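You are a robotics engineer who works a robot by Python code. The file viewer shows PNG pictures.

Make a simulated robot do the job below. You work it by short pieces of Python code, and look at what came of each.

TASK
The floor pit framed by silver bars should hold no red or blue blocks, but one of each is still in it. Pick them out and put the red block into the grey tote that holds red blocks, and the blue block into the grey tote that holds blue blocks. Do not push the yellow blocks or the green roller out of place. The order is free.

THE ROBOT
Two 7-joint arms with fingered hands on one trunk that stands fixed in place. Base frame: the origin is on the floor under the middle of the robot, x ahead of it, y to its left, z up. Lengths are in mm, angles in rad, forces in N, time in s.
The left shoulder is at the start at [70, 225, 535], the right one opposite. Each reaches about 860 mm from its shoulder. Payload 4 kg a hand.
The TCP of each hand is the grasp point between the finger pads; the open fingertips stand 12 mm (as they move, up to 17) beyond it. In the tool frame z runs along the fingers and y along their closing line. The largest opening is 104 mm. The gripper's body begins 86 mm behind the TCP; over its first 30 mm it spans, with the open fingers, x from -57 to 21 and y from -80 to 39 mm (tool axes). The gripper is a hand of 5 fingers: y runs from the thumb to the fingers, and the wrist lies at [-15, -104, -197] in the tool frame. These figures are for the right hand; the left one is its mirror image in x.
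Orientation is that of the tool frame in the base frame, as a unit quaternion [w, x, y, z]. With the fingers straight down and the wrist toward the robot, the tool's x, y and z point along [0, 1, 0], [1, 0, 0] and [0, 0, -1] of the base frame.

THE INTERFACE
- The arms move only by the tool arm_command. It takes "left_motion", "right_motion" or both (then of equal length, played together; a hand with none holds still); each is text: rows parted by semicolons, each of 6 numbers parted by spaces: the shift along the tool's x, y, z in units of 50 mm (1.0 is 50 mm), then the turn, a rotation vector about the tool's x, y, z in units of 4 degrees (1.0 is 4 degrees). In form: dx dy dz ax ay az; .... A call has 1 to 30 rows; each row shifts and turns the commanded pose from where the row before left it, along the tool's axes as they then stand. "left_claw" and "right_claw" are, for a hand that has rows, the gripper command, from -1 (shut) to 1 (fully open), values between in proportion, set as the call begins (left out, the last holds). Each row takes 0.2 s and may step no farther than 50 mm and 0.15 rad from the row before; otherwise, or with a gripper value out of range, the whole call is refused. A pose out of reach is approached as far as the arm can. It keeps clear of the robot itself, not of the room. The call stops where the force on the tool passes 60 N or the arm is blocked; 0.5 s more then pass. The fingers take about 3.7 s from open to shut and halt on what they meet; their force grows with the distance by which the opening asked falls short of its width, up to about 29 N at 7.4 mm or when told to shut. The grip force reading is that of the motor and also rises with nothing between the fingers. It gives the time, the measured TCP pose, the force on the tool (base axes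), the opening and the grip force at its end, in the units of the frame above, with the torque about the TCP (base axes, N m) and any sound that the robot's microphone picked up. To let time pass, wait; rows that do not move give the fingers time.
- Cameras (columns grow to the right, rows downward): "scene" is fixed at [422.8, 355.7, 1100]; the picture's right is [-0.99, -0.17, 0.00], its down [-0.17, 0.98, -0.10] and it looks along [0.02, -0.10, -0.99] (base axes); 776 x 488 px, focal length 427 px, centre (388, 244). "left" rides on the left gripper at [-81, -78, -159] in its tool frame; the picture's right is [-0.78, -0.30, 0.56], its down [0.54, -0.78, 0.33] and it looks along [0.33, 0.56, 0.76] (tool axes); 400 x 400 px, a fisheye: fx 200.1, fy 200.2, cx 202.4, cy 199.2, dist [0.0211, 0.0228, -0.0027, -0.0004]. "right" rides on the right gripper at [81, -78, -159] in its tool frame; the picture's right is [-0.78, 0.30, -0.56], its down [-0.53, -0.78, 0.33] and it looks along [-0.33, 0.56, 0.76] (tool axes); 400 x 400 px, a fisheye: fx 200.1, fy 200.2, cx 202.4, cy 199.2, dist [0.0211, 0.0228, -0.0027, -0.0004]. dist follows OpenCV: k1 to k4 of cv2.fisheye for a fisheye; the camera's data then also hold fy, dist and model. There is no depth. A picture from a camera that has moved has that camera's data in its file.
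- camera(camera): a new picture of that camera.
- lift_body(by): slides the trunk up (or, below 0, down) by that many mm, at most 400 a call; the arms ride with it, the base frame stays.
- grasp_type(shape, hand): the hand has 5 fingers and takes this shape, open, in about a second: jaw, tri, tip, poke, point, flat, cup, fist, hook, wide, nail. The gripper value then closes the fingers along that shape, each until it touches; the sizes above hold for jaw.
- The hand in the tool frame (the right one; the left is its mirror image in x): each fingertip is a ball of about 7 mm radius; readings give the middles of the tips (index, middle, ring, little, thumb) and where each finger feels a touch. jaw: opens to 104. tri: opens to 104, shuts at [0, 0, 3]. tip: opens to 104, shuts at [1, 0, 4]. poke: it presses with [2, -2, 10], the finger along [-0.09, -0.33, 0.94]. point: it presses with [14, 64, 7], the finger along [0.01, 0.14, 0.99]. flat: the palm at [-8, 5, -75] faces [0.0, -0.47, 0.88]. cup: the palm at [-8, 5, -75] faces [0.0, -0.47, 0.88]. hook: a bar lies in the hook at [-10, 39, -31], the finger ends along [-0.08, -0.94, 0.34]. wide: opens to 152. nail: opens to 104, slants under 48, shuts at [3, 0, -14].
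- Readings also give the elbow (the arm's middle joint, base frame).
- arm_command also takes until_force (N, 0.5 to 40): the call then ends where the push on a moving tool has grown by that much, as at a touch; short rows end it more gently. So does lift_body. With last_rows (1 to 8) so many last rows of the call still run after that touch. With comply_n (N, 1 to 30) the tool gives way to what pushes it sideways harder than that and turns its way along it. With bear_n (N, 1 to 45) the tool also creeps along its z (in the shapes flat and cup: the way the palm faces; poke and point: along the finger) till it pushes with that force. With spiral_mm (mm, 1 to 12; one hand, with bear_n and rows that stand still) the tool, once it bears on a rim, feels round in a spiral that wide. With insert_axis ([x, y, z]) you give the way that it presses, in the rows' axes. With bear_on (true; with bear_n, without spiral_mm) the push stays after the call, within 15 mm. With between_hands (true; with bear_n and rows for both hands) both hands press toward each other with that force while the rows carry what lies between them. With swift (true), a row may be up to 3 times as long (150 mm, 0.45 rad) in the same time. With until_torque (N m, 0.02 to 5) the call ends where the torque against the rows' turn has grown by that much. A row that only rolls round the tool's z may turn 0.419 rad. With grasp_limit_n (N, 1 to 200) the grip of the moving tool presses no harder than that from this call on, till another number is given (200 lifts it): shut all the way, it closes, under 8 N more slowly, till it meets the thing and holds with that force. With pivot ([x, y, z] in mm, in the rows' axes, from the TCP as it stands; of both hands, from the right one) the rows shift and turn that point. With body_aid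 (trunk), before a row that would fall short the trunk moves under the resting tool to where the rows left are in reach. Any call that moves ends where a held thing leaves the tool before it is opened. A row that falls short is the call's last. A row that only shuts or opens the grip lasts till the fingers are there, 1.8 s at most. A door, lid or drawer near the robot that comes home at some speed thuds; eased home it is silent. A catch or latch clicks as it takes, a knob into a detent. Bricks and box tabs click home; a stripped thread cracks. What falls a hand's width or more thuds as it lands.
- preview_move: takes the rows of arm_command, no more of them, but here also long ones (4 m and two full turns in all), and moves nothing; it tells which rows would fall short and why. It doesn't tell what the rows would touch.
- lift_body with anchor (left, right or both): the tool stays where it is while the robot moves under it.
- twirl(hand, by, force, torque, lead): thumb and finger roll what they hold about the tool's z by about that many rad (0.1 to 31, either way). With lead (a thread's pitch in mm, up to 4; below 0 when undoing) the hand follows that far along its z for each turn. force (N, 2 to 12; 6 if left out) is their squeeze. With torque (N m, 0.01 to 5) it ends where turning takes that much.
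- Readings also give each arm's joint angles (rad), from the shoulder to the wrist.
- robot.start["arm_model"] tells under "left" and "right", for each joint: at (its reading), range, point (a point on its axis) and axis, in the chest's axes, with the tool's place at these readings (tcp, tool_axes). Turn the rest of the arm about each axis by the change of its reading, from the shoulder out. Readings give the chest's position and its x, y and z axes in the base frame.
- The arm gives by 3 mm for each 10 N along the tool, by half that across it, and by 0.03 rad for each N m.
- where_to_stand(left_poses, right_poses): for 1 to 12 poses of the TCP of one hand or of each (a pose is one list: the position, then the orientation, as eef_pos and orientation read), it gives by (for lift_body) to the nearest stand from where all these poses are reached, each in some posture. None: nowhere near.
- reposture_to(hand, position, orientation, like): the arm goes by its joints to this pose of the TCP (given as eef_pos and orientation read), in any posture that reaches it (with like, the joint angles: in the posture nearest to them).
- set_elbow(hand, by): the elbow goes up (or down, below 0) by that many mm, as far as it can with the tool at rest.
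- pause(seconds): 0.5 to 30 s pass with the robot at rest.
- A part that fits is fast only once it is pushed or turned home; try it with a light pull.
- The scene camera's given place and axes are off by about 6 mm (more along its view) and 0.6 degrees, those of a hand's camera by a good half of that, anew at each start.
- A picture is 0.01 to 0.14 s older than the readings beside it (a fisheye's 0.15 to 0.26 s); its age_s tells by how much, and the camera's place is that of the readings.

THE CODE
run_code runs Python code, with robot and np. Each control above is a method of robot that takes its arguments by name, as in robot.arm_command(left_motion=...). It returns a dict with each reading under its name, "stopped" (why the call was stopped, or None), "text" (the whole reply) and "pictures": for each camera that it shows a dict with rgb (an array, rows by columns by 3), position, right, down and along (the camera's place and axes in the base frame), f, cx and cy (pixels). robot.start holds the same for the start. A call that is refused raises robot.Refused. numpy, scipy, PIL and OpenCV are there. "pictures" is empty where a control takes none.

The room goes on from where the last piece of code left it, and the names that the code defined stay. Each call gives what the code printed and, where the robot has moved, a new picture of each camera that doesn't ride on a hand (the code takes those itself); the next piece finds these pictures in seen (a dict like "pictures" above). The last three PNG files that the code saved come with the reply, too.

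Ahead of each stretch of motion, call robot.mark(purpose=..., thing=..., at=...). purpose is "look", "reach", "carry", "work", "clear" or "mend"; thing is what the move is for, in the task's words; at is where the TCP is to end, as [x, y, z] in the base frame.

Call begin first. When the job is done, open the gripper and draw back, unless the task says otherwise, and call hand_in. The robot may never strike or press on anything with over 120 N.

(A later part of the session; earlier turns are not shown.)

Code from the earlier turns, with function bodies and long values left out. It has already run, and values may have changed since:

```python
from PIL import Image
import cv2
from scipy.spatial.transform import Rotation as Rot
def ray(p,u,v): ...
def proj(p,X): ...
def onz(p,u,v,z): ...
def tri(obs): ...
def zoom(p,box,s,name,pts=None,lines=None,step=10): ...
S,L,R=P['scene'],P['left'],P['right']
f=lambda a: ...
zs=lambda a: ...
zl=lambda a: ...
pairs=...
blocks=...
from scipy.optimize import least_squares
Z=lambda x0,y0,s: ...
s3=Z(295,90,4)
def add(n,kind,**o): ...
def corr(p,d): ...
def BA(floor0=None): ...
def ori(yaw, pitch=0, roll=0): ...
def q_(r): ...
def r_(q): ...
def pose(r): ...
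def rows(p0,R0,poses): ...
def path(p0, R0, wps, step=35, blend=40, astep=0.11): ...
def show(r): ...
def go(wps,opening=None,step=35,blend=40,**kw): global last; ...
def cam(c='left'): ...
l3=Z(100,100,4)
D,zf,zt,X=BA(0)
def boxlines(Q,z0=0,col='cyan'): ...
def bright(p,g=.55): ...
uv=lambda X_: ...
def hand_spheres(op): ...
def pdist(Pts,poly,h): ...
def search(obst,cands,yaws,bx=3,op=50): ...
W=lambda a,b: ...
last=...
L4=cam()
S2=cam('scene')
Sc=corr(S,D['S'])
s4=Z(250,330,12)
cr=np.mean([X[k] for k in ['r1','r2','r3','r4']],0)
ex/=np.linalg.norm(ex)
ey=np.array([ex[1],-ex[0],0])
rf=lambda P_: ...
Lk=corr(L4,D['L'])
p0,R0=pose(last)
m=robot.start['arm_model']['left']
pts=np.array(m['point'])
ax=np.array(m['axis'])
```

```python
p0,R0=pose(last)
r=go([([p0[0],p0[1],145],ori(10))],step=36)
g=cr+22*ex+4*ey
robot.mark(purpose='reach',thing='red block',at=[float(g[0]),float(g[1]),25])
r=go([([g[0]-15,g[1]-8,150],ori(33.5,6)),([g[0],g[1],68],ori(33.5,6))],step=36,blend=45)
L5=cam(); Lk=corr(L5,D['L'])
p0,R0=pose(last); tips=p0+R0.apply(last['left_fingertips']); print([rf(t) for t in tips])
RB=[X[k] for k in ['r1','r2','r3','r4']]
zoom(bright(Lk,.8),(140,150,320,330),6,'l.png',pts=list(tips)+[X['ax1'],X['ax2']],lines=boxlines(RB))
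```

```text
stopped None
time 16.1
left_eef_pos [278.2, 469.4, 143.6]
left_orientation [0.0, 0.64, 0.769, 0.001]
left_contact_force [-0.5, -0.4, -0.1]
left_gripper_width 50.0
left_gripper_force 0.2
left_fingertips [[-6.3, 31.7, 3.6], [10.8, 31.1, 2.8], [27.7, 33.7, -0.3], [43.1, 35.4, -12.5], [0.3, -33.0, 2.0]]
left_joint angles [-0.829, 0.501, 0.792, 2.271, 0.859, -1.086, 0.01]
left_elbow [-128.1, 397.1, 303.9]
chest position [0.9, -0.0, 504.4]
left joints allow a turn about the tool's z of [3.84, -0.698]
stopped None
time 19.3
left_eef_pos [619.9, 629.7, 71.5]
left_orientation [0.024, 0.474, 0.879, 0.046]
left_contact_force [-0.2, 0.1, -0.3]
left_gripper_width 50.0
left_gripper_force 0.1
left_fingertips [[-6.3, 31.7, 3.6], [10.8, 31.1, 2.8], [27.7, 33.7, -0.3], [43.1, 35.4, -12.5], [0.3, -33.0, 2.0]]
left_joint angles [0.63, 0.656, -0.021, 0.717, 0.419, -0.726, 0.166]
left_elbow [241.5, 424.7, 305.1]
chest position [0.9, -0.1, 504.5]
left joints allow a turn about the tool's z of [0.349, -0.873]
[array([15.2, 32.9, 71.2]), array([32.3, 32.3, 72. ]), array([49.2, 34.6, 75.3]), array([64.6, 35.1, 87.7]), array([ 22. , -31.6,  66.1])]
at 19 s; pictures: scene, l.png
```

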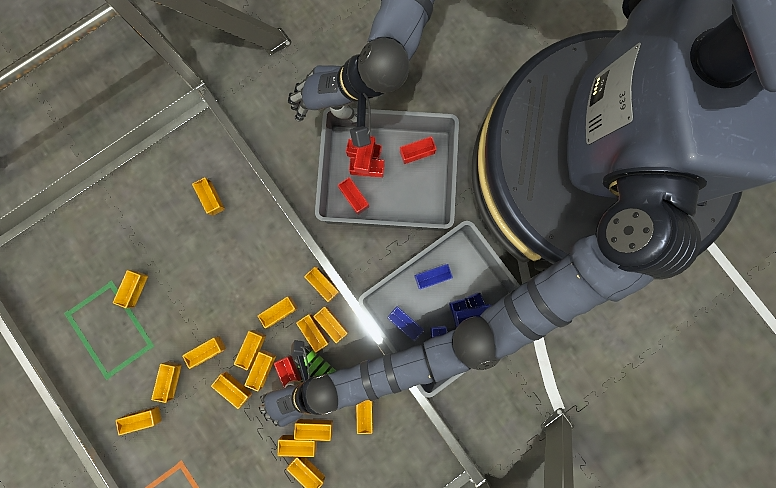

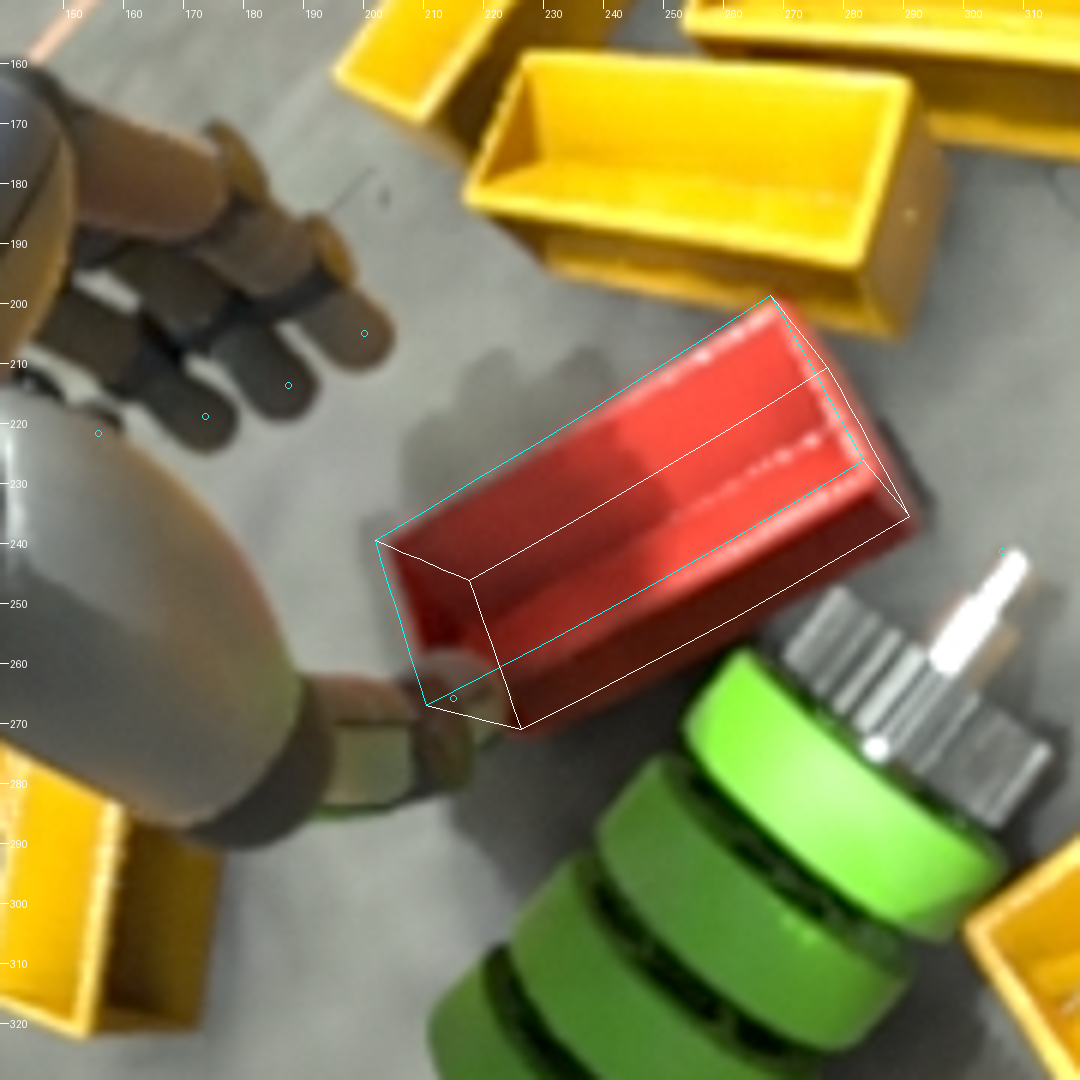

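```python
l5=Z(140,150,6)
for nm,cm in (('corr',Lk),('raw',L5)):
    print(nm,'top',[rf(onz(cm,*l5(a),36)) for a in [(378,548),(778,297),(876,474),(500,675)]],'bot',[rf(onz(cm,*l5(a),0)) for a in [(918,525),(527,740)]])
print('tri',[rf(tri([(Sc,*zs(a)),(Lk,*l5(b)),(corr(L,D['L']),*zl(c_))])[0]) for (a,c_),b in [(pairs['r4'],(378,548)),(pairs['r1'],(778,297)),(pairs['r2'],(876,474)),(pairs['ax1'],(1018,553))]])
# roller cylinder from silhouettes
sil=[(Lk,l5(a)) for a in [(735,655),(690,715),(655,760),(602,815),(570,860),(520,910),(485,958),(440,1000),(1000,885),(955,935),(905,985),(858,1035)]]
sil+=[(Sc,s4(a)) for a in [(575,440),(630,490),(657,515),(703,562),(733,588),(785,632),(812,658),(862,705),(795,290),(830,310),(880,352),(915,382),(960,425),(995,450),(1040,495)]]
def cyl(x):
    A=cr+x[0]*ey; A[2]=x[2]; d=ex+x[1]*ey+np.array([0,0,0]); return A,d/np.linalg.norm(d)
def rs(x):
    A,d=cyl(x); o=[]
    for p,q in sil:
        n=np.cross(ray(p,*q),d); o.append(abs((A-p['position'])@n)/np.linalg.norm(n)-x[2])
    return o
sx=least_squares(rs,[-66,-.47,27]); print(sx.x,sx.fun)
A_,d_=cyl(sx.x)
def clear(tx,ty,tz):
    T=cr+tx*ex+ty*ey; T[2]=tz; o=[]
    for s in [(0,-33,2,8),(0,-41,-20,10.5),(0,-42.5,-35,10.5)]:
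        Pp=T+R0.apply(s[:3]); o.append(np.linalg.norm(np.cross(Pp-A_,d_))-sx.x[2]-s[3])
    return np.array(o)
print(rf(p0))
for tz in (40,34,30,26,24): print(tz,clear(21,2,tz))
```

```text
corr top [array([44.2, 15.8, 36. ]), array([-45.5,  16.4,  36. ]), array([-45.3, -21.1,  36. ]), array([ 27.9, -19.5,  36. ])] bot [array([-45. , -20.1,   0. ]), array([ 43.8, -20.7,   0. ])]
raw top [array([44.9, 19.5, 36. ]), array([-46.4,  19.9,  36. ]), array([-46.1, -18.4,  36. ]), array([ 28.2, -16.6,  36. ])] bot [array([-45.9, -17.2,   0. ]), array([ 44.1, -17.6,   0. ])]
tri [array([44.9, 17.6, 34.9]), array([-44.8,  17.8,  34.6]), array([-44.6, -21.5,  42.1]), array([-56.9, -41.4,  29.6])]
[-68.5  -0.5  26.8] [-0.4 -0.9 -1.3 -0.7 -1.7 -1.2 -2.5 -2.   2.6  2.4  1.9  2.   1.4  1.2
  1.2  1.8  1.6  1.   1.1  1.2 -3.6 -1.7 -1.1 -0.8 -1.   0.  -0.5]
[21.6  1.  71.5]
40 [ 9.1  7.2 16.3]
34 [ 8.5  3.6 11.6]
30 [8.5 1.5 8.5]
26 [ 8.9 -0.3  5.7]
24 [ 9.2 -1.   4.3]
at 19 s; pictures: none, as the robot has not moved
```

```python
g=cr+21.3*ex+2*ey; g[2]=34
r=go([(g,R0)],step=14,until_force=2.5)
L6=cam(); Lk=corr(L6,D['L'])
p0,R0=pose(last); tips=p0+R0.apply(last['left_fingertips']); print(rf(p0),[rf(t) for t in tips])
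zoom(bright(Lk,.8),(140,150,320,330),6,'l.png',pts=list(tips)+[X['ax1'],X['ax2']],lines=boxlines(RB))
```

```text
stopped None
time 21.3
left_eef_pos [621.6, 628.3, 33.6]
left_orientation [0.024, 0.474, 0.879, 0.046]
left_contact_force [-0.2, -0.4, 0.1]
left_gripper_width 50.0
left_gripper_force 0.0
left_fingertips [[-6.3, 31.7, 3.6], [10.8, 31.1, 2.8], [27.7, 33.7, -0.3], [43.1, 35.4, -12.5], [0.3, -33.0, 2.0]]
left_joint angles [0.696, 0.614, -0.037, 0.51, 0.435, -0.579, 0.091]
left_elbow [257.8, 416.7, 309.8]
chest position [0.9, -0.0, 504.4]
left joints allow a turn about the tool's z of [0.0, -0.698]
[19.5  1.7 33.6] [array([13.1, 33.5, 33.3]), array([30.2, 32.9, 34.1]), array([47.1, 35.2, 37.4]), array([62.5, 35.7, 49.8]), array([ 19.9, -31. ,  28.2])]
at 21 s; pictures: scene, l.png
```

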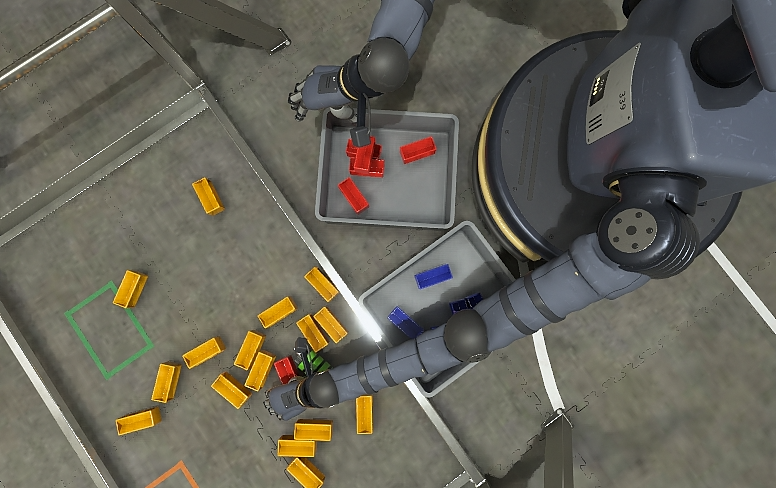

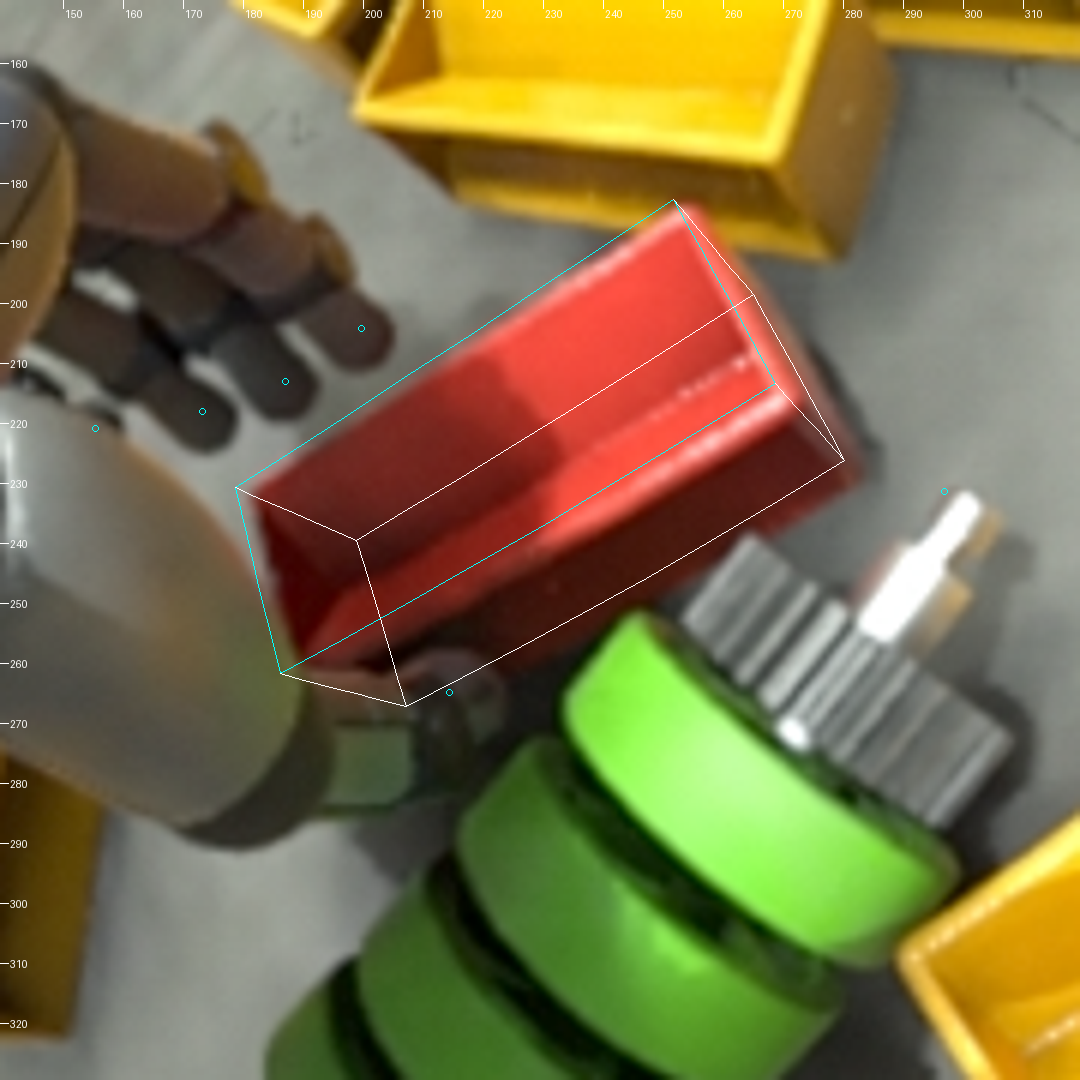

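```python
m=rows(p0,R0,[(p0+[0,0,-6]+.5*ex,R0),(p0+[0,0,-9]+1*ex,R0)])+'; 0 0 0 0 0 0'*7
print(robot.preview_move(left_motion=m)['text'])
last=robot.arm_command(left_motion=m,left_claw=-1,grasp_limit_n=14); show(last)
L7=cam(); Lk=corr(L7,D['L'])
p0,R0=pose(last); tips=p0+R0.apply(last['left_fingertips']); print(rf(p0),[rf(t) for t in tips])
zoom(bright(Lk,.8),(140,150,320,330),6,'l.png',pts=list(tips)+[X['ax1'],X['ax2']],lines=boxlines(RB))
```

```text
every row is in reach
left fingertips at the last pose, as now bent (base frame): [[651.0, 643.0, 23.0], [641.0, 657.0, 24.0], [634.0, 671.0, 27.0], [626.0, 685.0, 39.0], [594.0, 613.0, 18.0]]
stopped None
time 23.6
left_eef_pos [621.8, 630.1, 21.8]
left_orientation [0.024, 0.474, 0.879, 0.046]
left_contact_force [-1.1, -0.3, -0.4]
left_gripper_width 14.2
left_gripper_force 13.9
left_fingertips [[-6.1, 14.7, 4.2], [10.7, 6.8, 3.7], [27.6, 4.1, 0.7], [41.9, 7.1, -11.7], [0.0, -20.2, 2.9]]
left_joint angles [0.742, 0.604, -0.038, 0.405, 0.459, -0.517, 0.033]
left_elbow [272.3, 411.6, 318.7]
chest position [0.9, -0.0, 504.4]
left_mean force [0.01, -0.2, 0.06]
left_touch [[-7.5, 17.7, -10.7], [12.8, 5.5, 1.1], [20.6, 5.8, 0.4], None, [0.1, -20.9, -13.8]]
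right_mean force [-0.01, 0.02, -0.1]
left joints allow a turn about the tool's z of [0.0, -0.524]
[20.9  2.8 21.8] [array([14.7, 17.9, 19.1]), array([31.6, 10. , 18.8]), array([48.5,  7. , 21.6]), array([62.7,  8.8, 34.2]), array([ 20.9, -17. ,  16.8])]
at 24 s; pictures: scene, l.png
```

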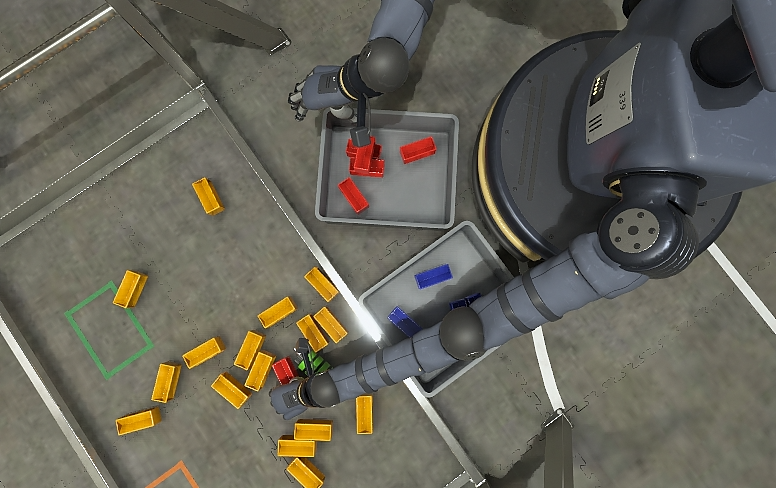

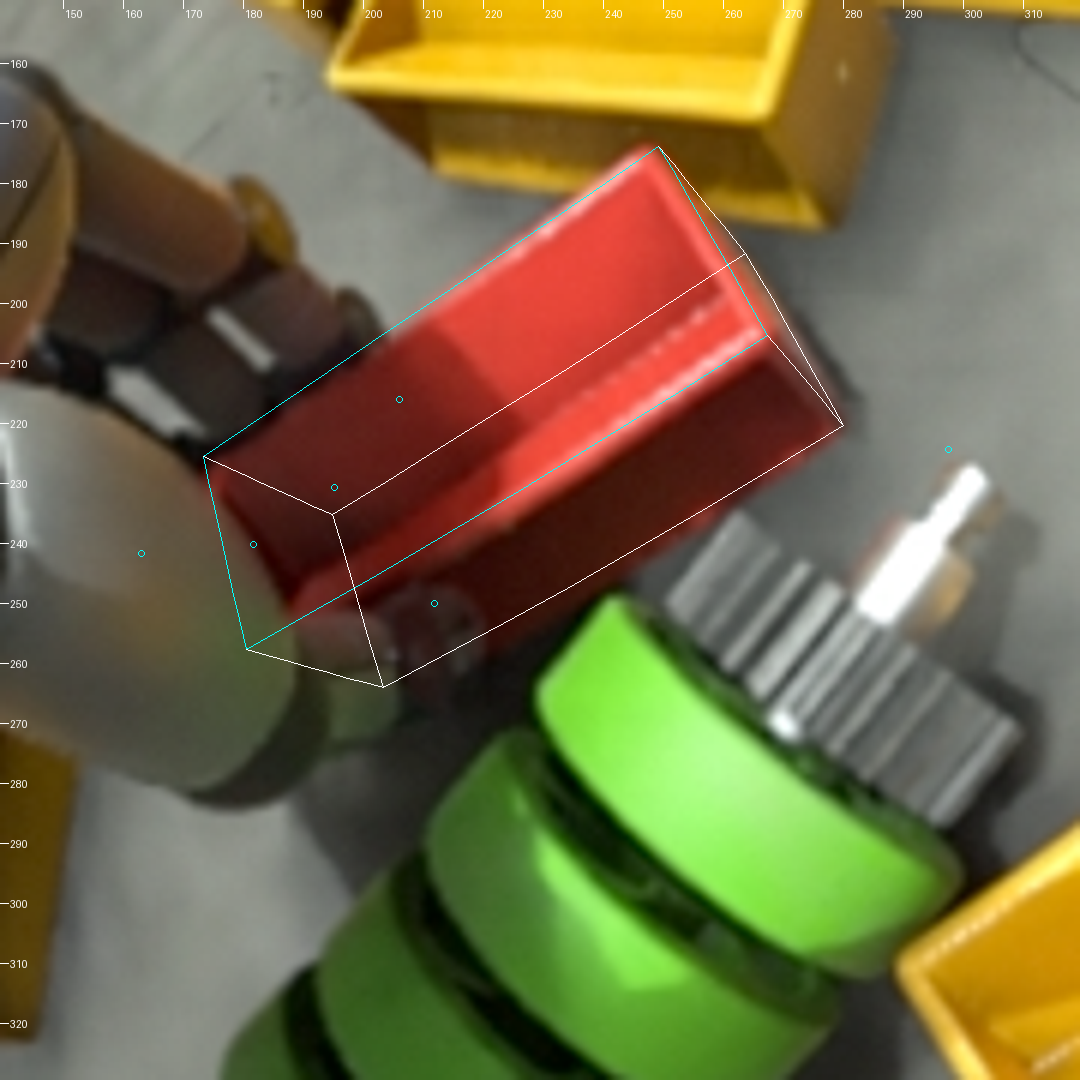

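```python
RT=[([(171,381),(217,351),(296,458),(251,492)],40,42),([(418,232),(550,186),(565,232),(436,282)],40,42),([(207,198),(347,218),(356,335),(219,322)],40,42),([(262,175),(322,188),(296,315),(237,310)],76,80)]
ob2=[([onz(Sc,*s3(a),z) for a in pp],h) for pp,z,h in RT]
rim=[onz(Sc,*s3(a),96) for a in [(130,85),(641,112),(619,538),(99,505)]]; cc=np.mean(rim,0); print(rim,cc)
ob2+=[([rim[i-1],rim[i],cc+(rim[i]-cc)*1.08,cc+(rim[i-1]-cc)*1.08],97) for i in range(4)]
cands=np.array([[a,b,26] for a in range(340,520,4) for b in range(0,190,4)],float)
search(ob2,cands,range(-90,41,10),bx=-21,op=56)
for yw in (-60,-40,-20,0,20):
    T=np.array([430,110,26.]); Rr=ori(yw,6); w=T+Rr.apply([15,-104,-197]); cm=T+Rr.apply([-81,-78,-159]); print(yw,w,np.hypot(*w[:2]).round(),cm,np.hypot(*cm[:2]).round())
for nm,pp in [('yellow',[(735,250),(748,130),(800,20),(752,420),(830,560),(950,675)]),('top',[(825,200),(838,110),(890,15),(850,370),(930,490),(1030,565)])]:
    s_=least_squares(lambda x:[np.hypot(*onz(Sc,*s3(a),x[0])[:2])-x[1] for a in pp],[150,270]); print(nm,s_.x,s_.fun)
```

```text
[array([641.9, -53.2,  96. ]), array([325.4, -88. ,  96. ]), array([299. , 178.8,  96. ]), array([613.3, 210.4,  96. ])] [469.9  62.   96. ]
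-90 [404.  96.  26.] 20.1
-80 [396.  92.  26.] 21.5
-70 [396.  92.  26.] 19.8
-60 [400.  96.  26.] 20.2
-50 [400.  92.  26.] 23.1
-40 [396.  92.  26.] 26.8
-30 [400.  96.  26.] 28.9
-20 [404. 104.  26.] 28.3
-10 [404. 108.  26.] 26.1
0 [428. 112.  26.] 24.5
10 [408. 108.  26.] 25.0
20 [404. 104.  26.] 21.7
30 [400. 100.  26.] 19.5
40 [392.  96.  26.] 17.1
-60 [381.  224.9 211. ] 442.0 [312.8 151.1 176. ] 347.0
-40 [344.6 201.2 211. ] 399.0 [305.8 108.5 176. ] 324.0
-20 [318.6 166.5 211. ] 359.0 [313.8  66.1 176. ] 321.0
0 [306. 125. 211.] 331.0 [335.8  29.  176. ] 337.0
20 [308.3  81.7 211. ] 319.0 [369.2   1.7 176. ] 369.0
yellow [214.5 277.7] [-1.5  1.5 -0.4  3.  -0.1 -2.6]
top [303.1 244.6] [  5.9   4.3  -5.2   7.5  -0.3 -12.2]
at 24 s; pictures: none, as the robot has not moved
```

```python
for yw in range(-80,31,10):
    Rr=ori(yw,6); w=cands+Rr.apply([15,-104,-197]); cm=cands+Rr.apply([-81,-78,-159])
    ok=(np.hypot(w[:,0],w[:,1])>360)&(np.hypot(cm[:,0],cm[:,1])>338)
    search(ob2,cands[ok],[yw],bx=-21,op=56)
p0,R0=pose(last)
for yw,T in ((-60,(416,116)),(-70,(404,108))):
    w=[(p0+6*ex+[0,0,60],R0),(p0+[-15,-15,135],R0),([*T,157],ori(yw,6)),([*T,60],ori(yw,6))]
    pp=path(p0,R0,w,36,40); print(len(pp),robot.preview_move(left_motion=rows(p0,R0,pp+[([*T,22],ori(yw,6))]))['text'])
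```

```text
-80 [396.  92.  26.] 21.5
-70 [408. 100.  26.] 14.3
-60 [424. 108.  26.] 12.3
-50 [436. 116.  26.] 12.4
-40 [444. 120.  26.] 12.6
-30 [452. 112.  26.] 7.9
-20 [452. 104.  26.] 8.9
-10 [440. 128.  26.] 10.0
0 [456. 132.  26.] 1.9
10 [476.  88.  26.] 0.0
20 [476.  92.  26.] 0.0
30 [472.  96.  26.] 0.0
23 every row is in reach
left fingertips at the last pose, as now bent (base frame): [[417.0, 100.0, 22.0], [428.0, 116.0, 21.0], [441.0, 126.0, 24.0], [454.0, 133.0, 37.0], [405.0, 134.0, 19.0]]
24 every row is in reach
left fingertips at the last pose, as now bent (base frame): [[402.0, 92.0, 22.0], [416.0, 105.0, 21.0], [430.0, 113.0, 24.0], [444.0, 118.0, 37.0], [396.0, 127.0, 19.0]]
at 24 s; pictures: scene
```

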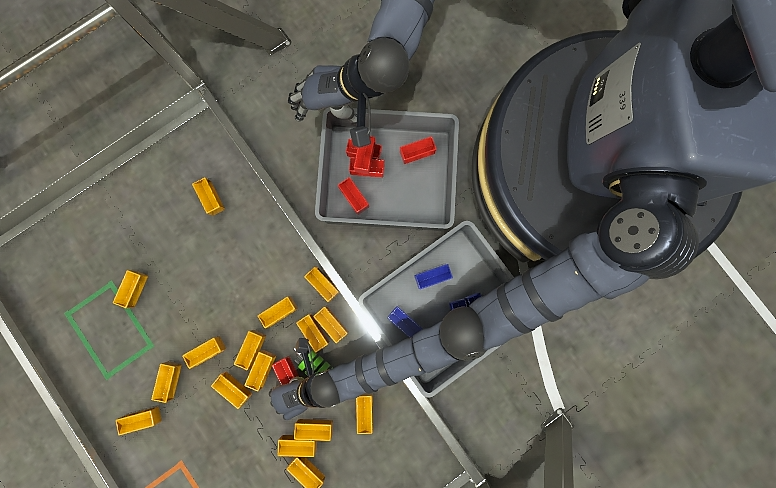

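```python
robot.mark(purpose='carry',thing='red block',at=[402,91,24])
p0,R0=pose(last); Rp=ori(-75,6)
r=go([(p0+7*ex+[0,0,75],R0),(p0+[-15,-15,135],R0),([402,91,160],Rp),([402,91,66],Rp)],step=33,blend=35)
L8=cam()
zoom(corr(L8,D['L']),(0,0,400,400),3,'l.png',step=20,lines=[(po[i],po[i-1]) for po,h in ob2 for i in range(4)])
```

```text
stopped None
time 29.3
left_eef_pos [400.3, 89.1, 66.5]
left_orientation [0.053, 0.99, 0.131, 0.007]
left_contact_force [-0.7, 0.0, 0.1]
left_gripper_width 13.3
left_gripper_force 13.8
left_fingertips [[-6.5, 13.3, 4.0], [10.3, 7.6, 3.8], [27.1, 3.9, 0.5], [41.9, 7.1, -11.7], [-1.3, -15.8, 2.4]]
left_joint angles [0.155, 0.578, -0.567, 1.915, 1.054, -1.107, -0.733]
left_elbow [131.8, 395.8, 229.3]
chest position [0.9, -0.1, 504.2]
left_touch [[-8.5, 18.0, -12.8], [9.2, 6.0, 5.4], [22.3, 17.3, -9.9], None, [-0.7, -19.6, -17.4]]
left joints allow a turn about the tool's z of [3.665, -0.698]
at 29 s; pictures: scene, l.png
```

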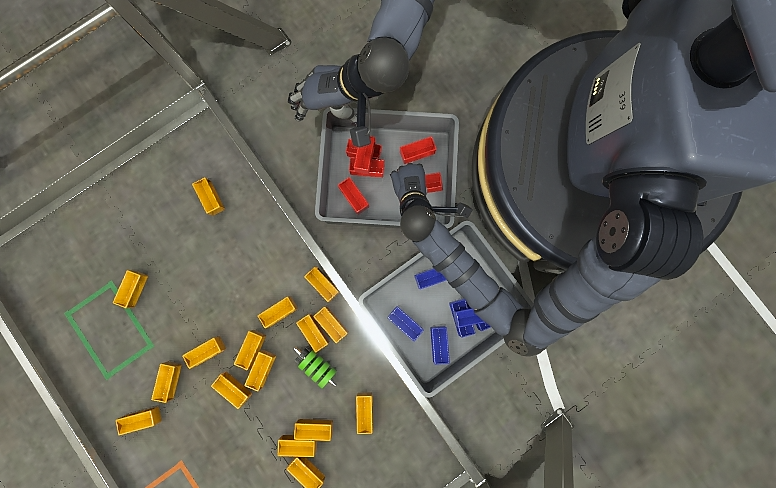

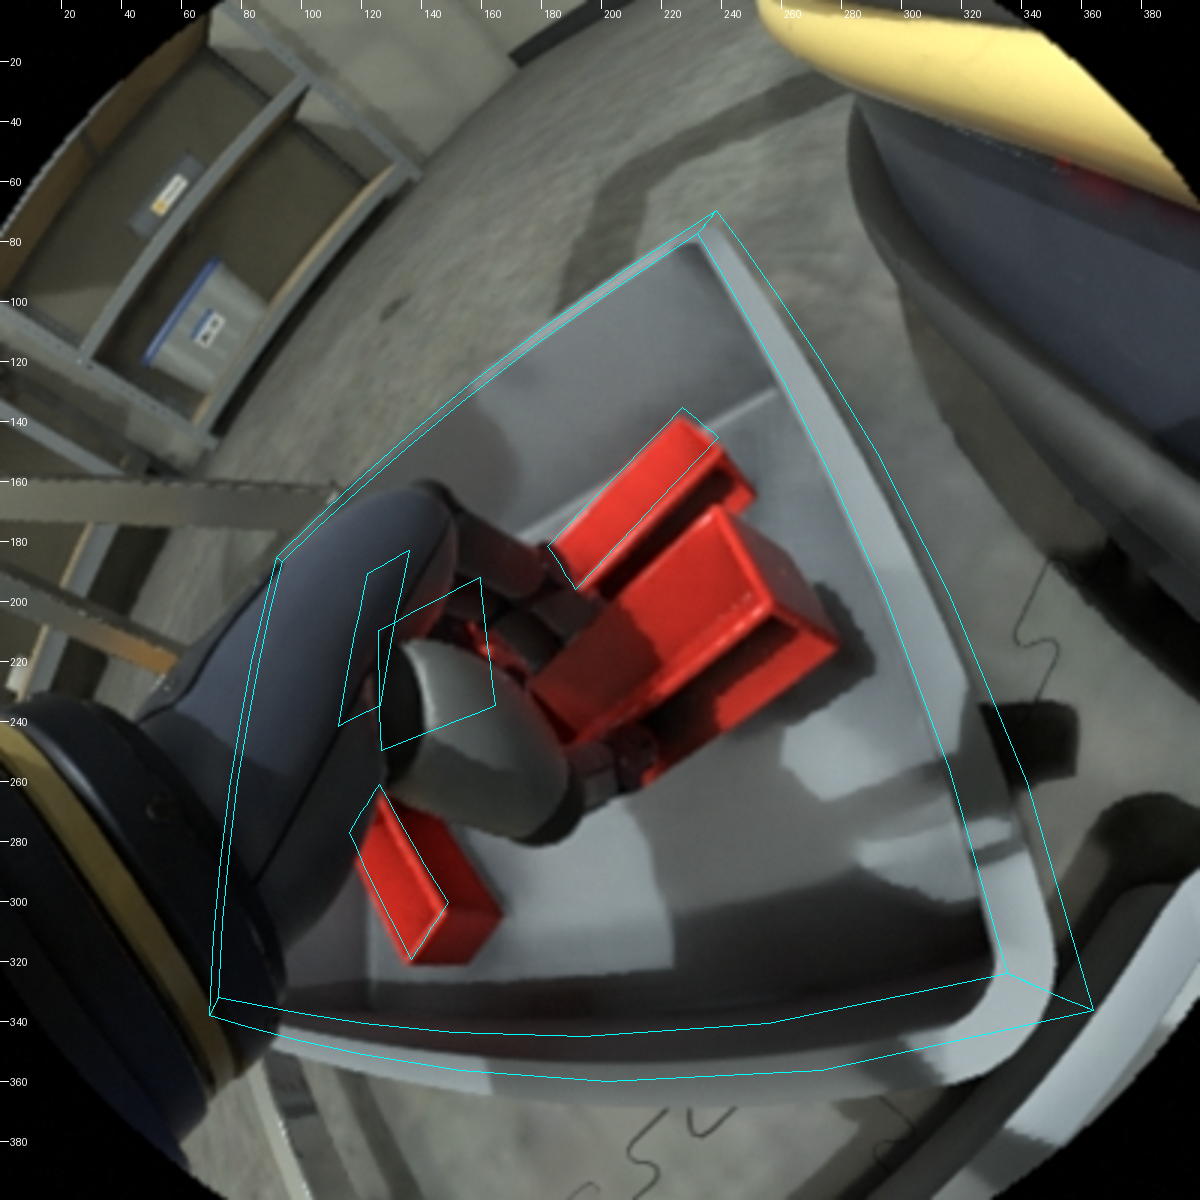

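```python
p0,R0=pose(last)
r=go([([p0[0],p0[1],23],R0)],step=14,until_force=2.5)
if last['left_eef_pos'][2]<34:
    robot.mark(purpose='clear',thing='red block',at=[400,110,200])
    last=robot.arm_command(left_motion='0 0 0 0 0 0',left_claw=60/52-1); show(last)
L9=cam()
zoom(corr(L9,D['L']),(100,100,350,350),4,'l.png',step=20)
```

```text
stopped stopped in row 5 (left hand): the force on the tool changed by as much as was asked; the commanded pose now lies on the row's line, as far along as the tool got
time 31.7
left_eef_pos [401.7, 91.4, 29.0]
left_orientation [0.054, 0.99, 0.131, 0.007]
left_contact_force [0.2, -0.6, -0.2]
left_gripper_width 13.2
left_gripper_force 14.3
left_fingertips [[-5.6, 12.6, 2.8], [10.8, 7.2, 4.6], [27.1, 3.9, 0.5], [41.9, 7.1, -11.7], [-0.2, -16.7, 2.1]]
left_joint angles [0.133, 0.555, -0.59, 1.812, 1.059, -1.03, -0.826]
left_elbow [123.0, 388.8, 223.4]
chest position [-0.5, 0.5, 503.9]
left_touch [[-8.2, 18.2, -13.0], [10.6, 5.4, 4.7], [22.8, 16.6, -11.2], None, [-0.7, -19.1, -17.2]]
left joints allow a turn about the tool's z of [3.665, -0.524]
stopped in row 5 (left hand) the force on the tool changed by as much as was asked; the commanded pose now lies on the row's line, as far along as the tool got
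stopped None
time 33.4
left_eef_pos [401.9, 91.5, 29.3]
left_orientation [0.054, 0.99, 0.131, 0.007]
left_contact_force [0.9, 0.1, -0.1]
left_gripper_width 60.6
left_gripper_force 0.0
left_fingertips [[-6.2, 37.7, 3.7], [10.4, 38.4, 4.1], [26.9, 38.2, 1.0], [42.8, 38.9, -12.1], [-0.4, -39.5, 4.5]]
left_joint angles [0.133, 0.555, -0.59, 1.812, 1.059, -1.031, -0.824]
left_elbow [123.0, 388.8, 223.4]
chest position [-0.5, 0.5, 504.0]
left_mean force [-0.01, -0.18, 0.02]
right_mean force [-0.32, -0.07, -0.07]
left joints allow a turn about the tool's z of [3.665, -0.524]
at 33 s; pictures: scene, l.png
```

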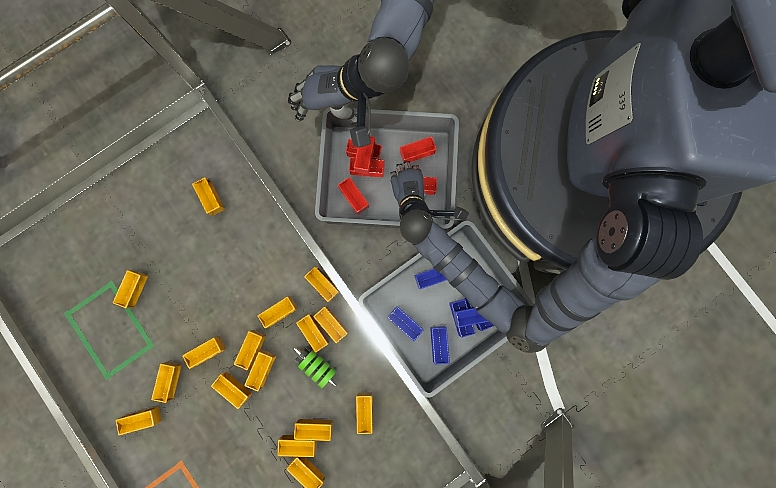

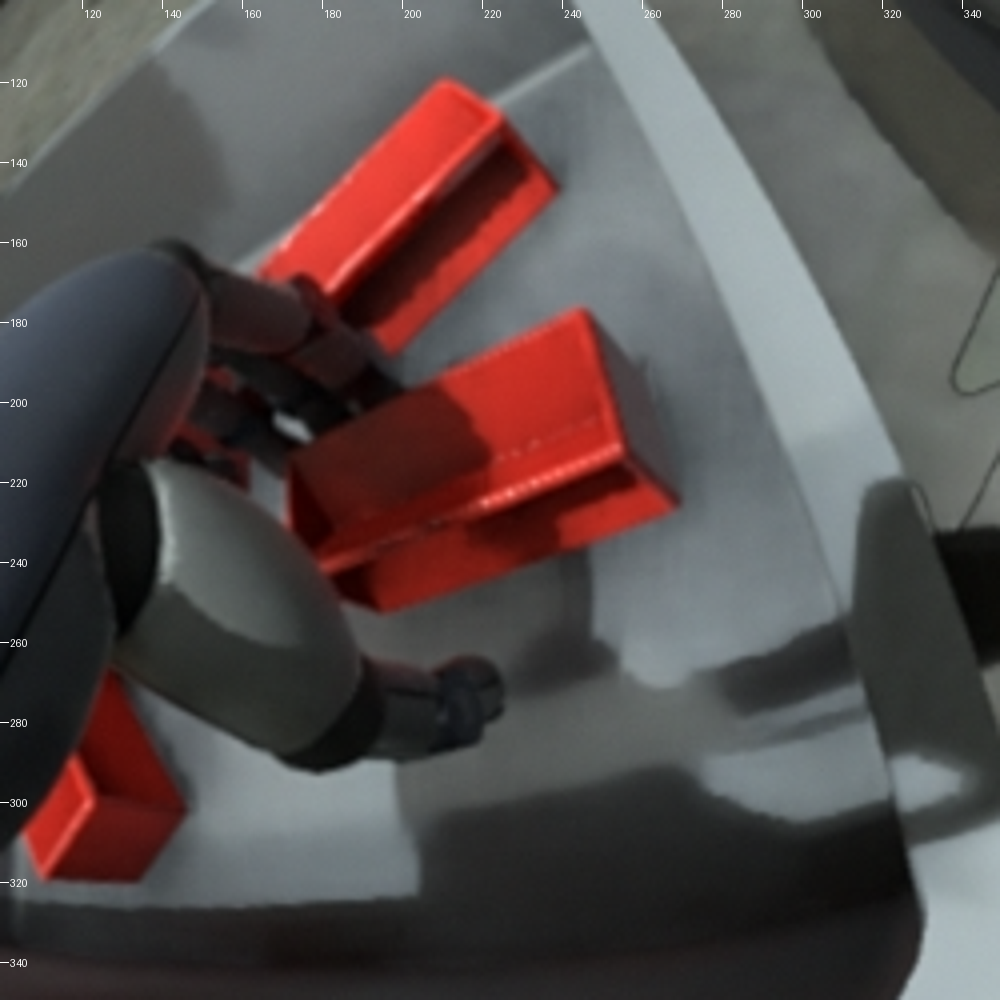

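```python
p0,R0=pose(last); Lk=corr(L9,D['L']); F=ori(-75)
print([F.inv().apply(onz(Lk,*l3(a),39)-p0) for a in [(288,455),(587,308),(625,455),(318,572)]])
print([F.inv().apply(onz(Lk,*l3(a),3)-p0) for a in [(680,505),(383,613)]])
print(F.inv().apply(R0.apply(last['left_fingertips'])))
```

```text
[array([22. , 33.4, -9.7]), array([-65.3,  17.9,  -9.7]), array([-58.1, -18.5,  -9.7]), array([19.5, -3.8, -9.7])]
[array([-58.1, -17.1,  26.3]), array([27.6, -2.2, 26.3])]
[[ -6.2  37.9  -0.4]
 [ 10.5  38.6  -0.1]
 [ 27.   38.   -3.2]
 [ 42.9  37.3 -16.2]
 [ -0.5 -38.8   8.8]]
at 33 s; pictures: none, as the robot has not moved
```

```python
robot.mark(purpose='clear',thing='red block',at=[395,160,220])
yv=F.apply([0,1,0]); p1=p0+4*yv+[0,0,4]
pp=[(p1,R0)]+path(p1,R0,[(p1+[0,0,110],R0),([395,160,220],R0)],33,35)
m=rows(p0,R0,pp); pv=robot.preview_move(left_motion=m)['text']; print(pv)
if pv.startswith('every'):
    last=robot.arm_command(left_motion=m,left_claw=1); show(last)
S3=cam('scene'); LA=cam()
a=Image.fromarray(S['rgb']).crop((90,90,550,488)).resize((805,696),Image.BICUBIC); b=Image.fromarray(S3['rgb']).crop((90,90,550,488)).resize((805,696),Image.BICUBIC)
o=Image.new('RGB',(1610,696)); o.paste(a,(0,0)); o.paste(b,(805,0)); o.save('a.png')
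zoom(LA,(0,0,400,400),2,'l.png',step=50)
def blobs(p,lo,hi):
    h=cv2.cvtColor(p['rgb'],cv2.COLOR_RGB2HSV); mk=cv2.inRange(h,lo,hi); mk[:,400:]=0
    n,_,st,ce=cv2.connectedComponentsWithStats(mk); return np.array([ce[i] for i in range(1,n) if st[i,4]>80])
for nm,lo,hi in (('yellow',(14,170,110),(30,255,255)),('green',(40,110,110),(60,255,255))):
    A,B=blobs(S,lo,hi),blobs(S3,lo,hi); print(nm,len(A),len(B),[round(float(np.linalg.norm(B-x,axis=1).min()*2.5),1) for x in A])
```

```text
every row is in reach
left fingertips at the last pose, as now bent (base frame): [[397.0, 123.0, 220.0], [414.0, 126.0, 221.0], [429.0, 129.0, 225.0], [445.0, 135.0, 237.0], [384.0, 197.0, 213.0]]
stopped None
time 35.8
left_eef_pos [393.2, 161.5, 219.3]
left_orientation [0.054, 0.99, 0.129, 0.008]
left_contact_force [1.0, 0.3, 0.2]
left_gripper_width 97.9
left_gripper_force 0.0
left_fingertips [[-5.9, 54.8, 3.1], [12.0, 58.8, 3.6], [28.5, 59.6, 0.1], [43.3, 54.7, -18.1], [-0.2, -59.6, 2.3]]
left_joint angles [0.257, 0.824, -0.307, 2.199, 1.377, -1.351, -0.559]
left_elbow [148.1, 462.2, 290.2]
chest position [-0.5, 0.5, 503.9]
left joints allow a turn about the tool's z of [3.142, -1.047]
yellow 13 13 [0.1, 0.3, 0.0, 0.2, 0.2, 0.2, 0.3, 0.3, 0.1, 0.3, 0.6, 0.3, 0.7]
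green 4 4 [0.5, 0.1, 0.2, 0.5]
at 37 s; pictures: scene, a.png, l.png
```

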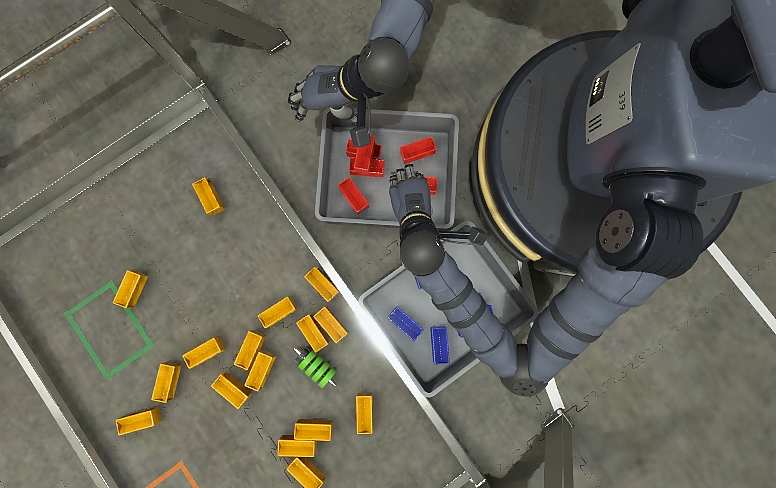

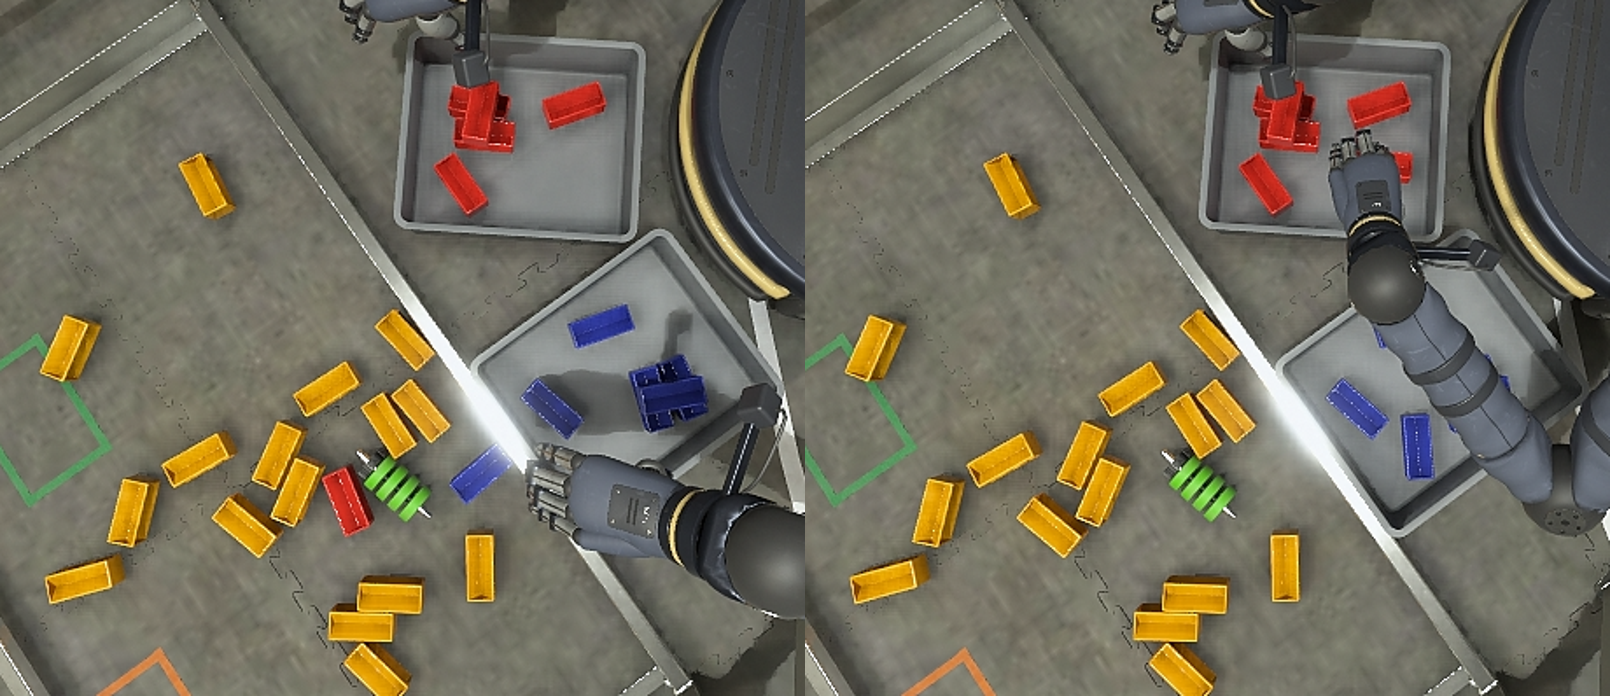

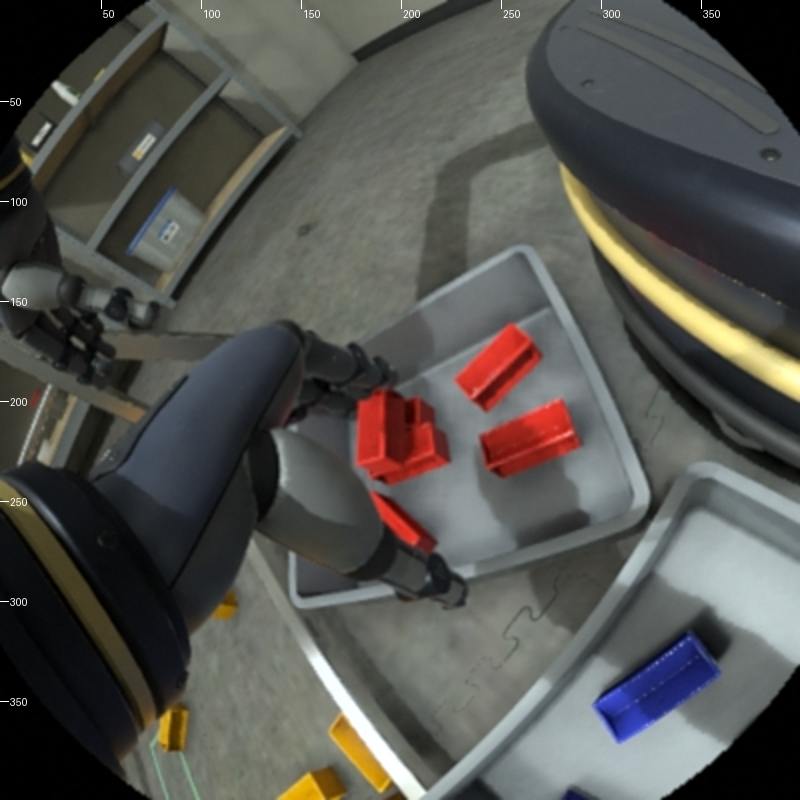

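Request:
hand_in()

```text
Handed in.
```

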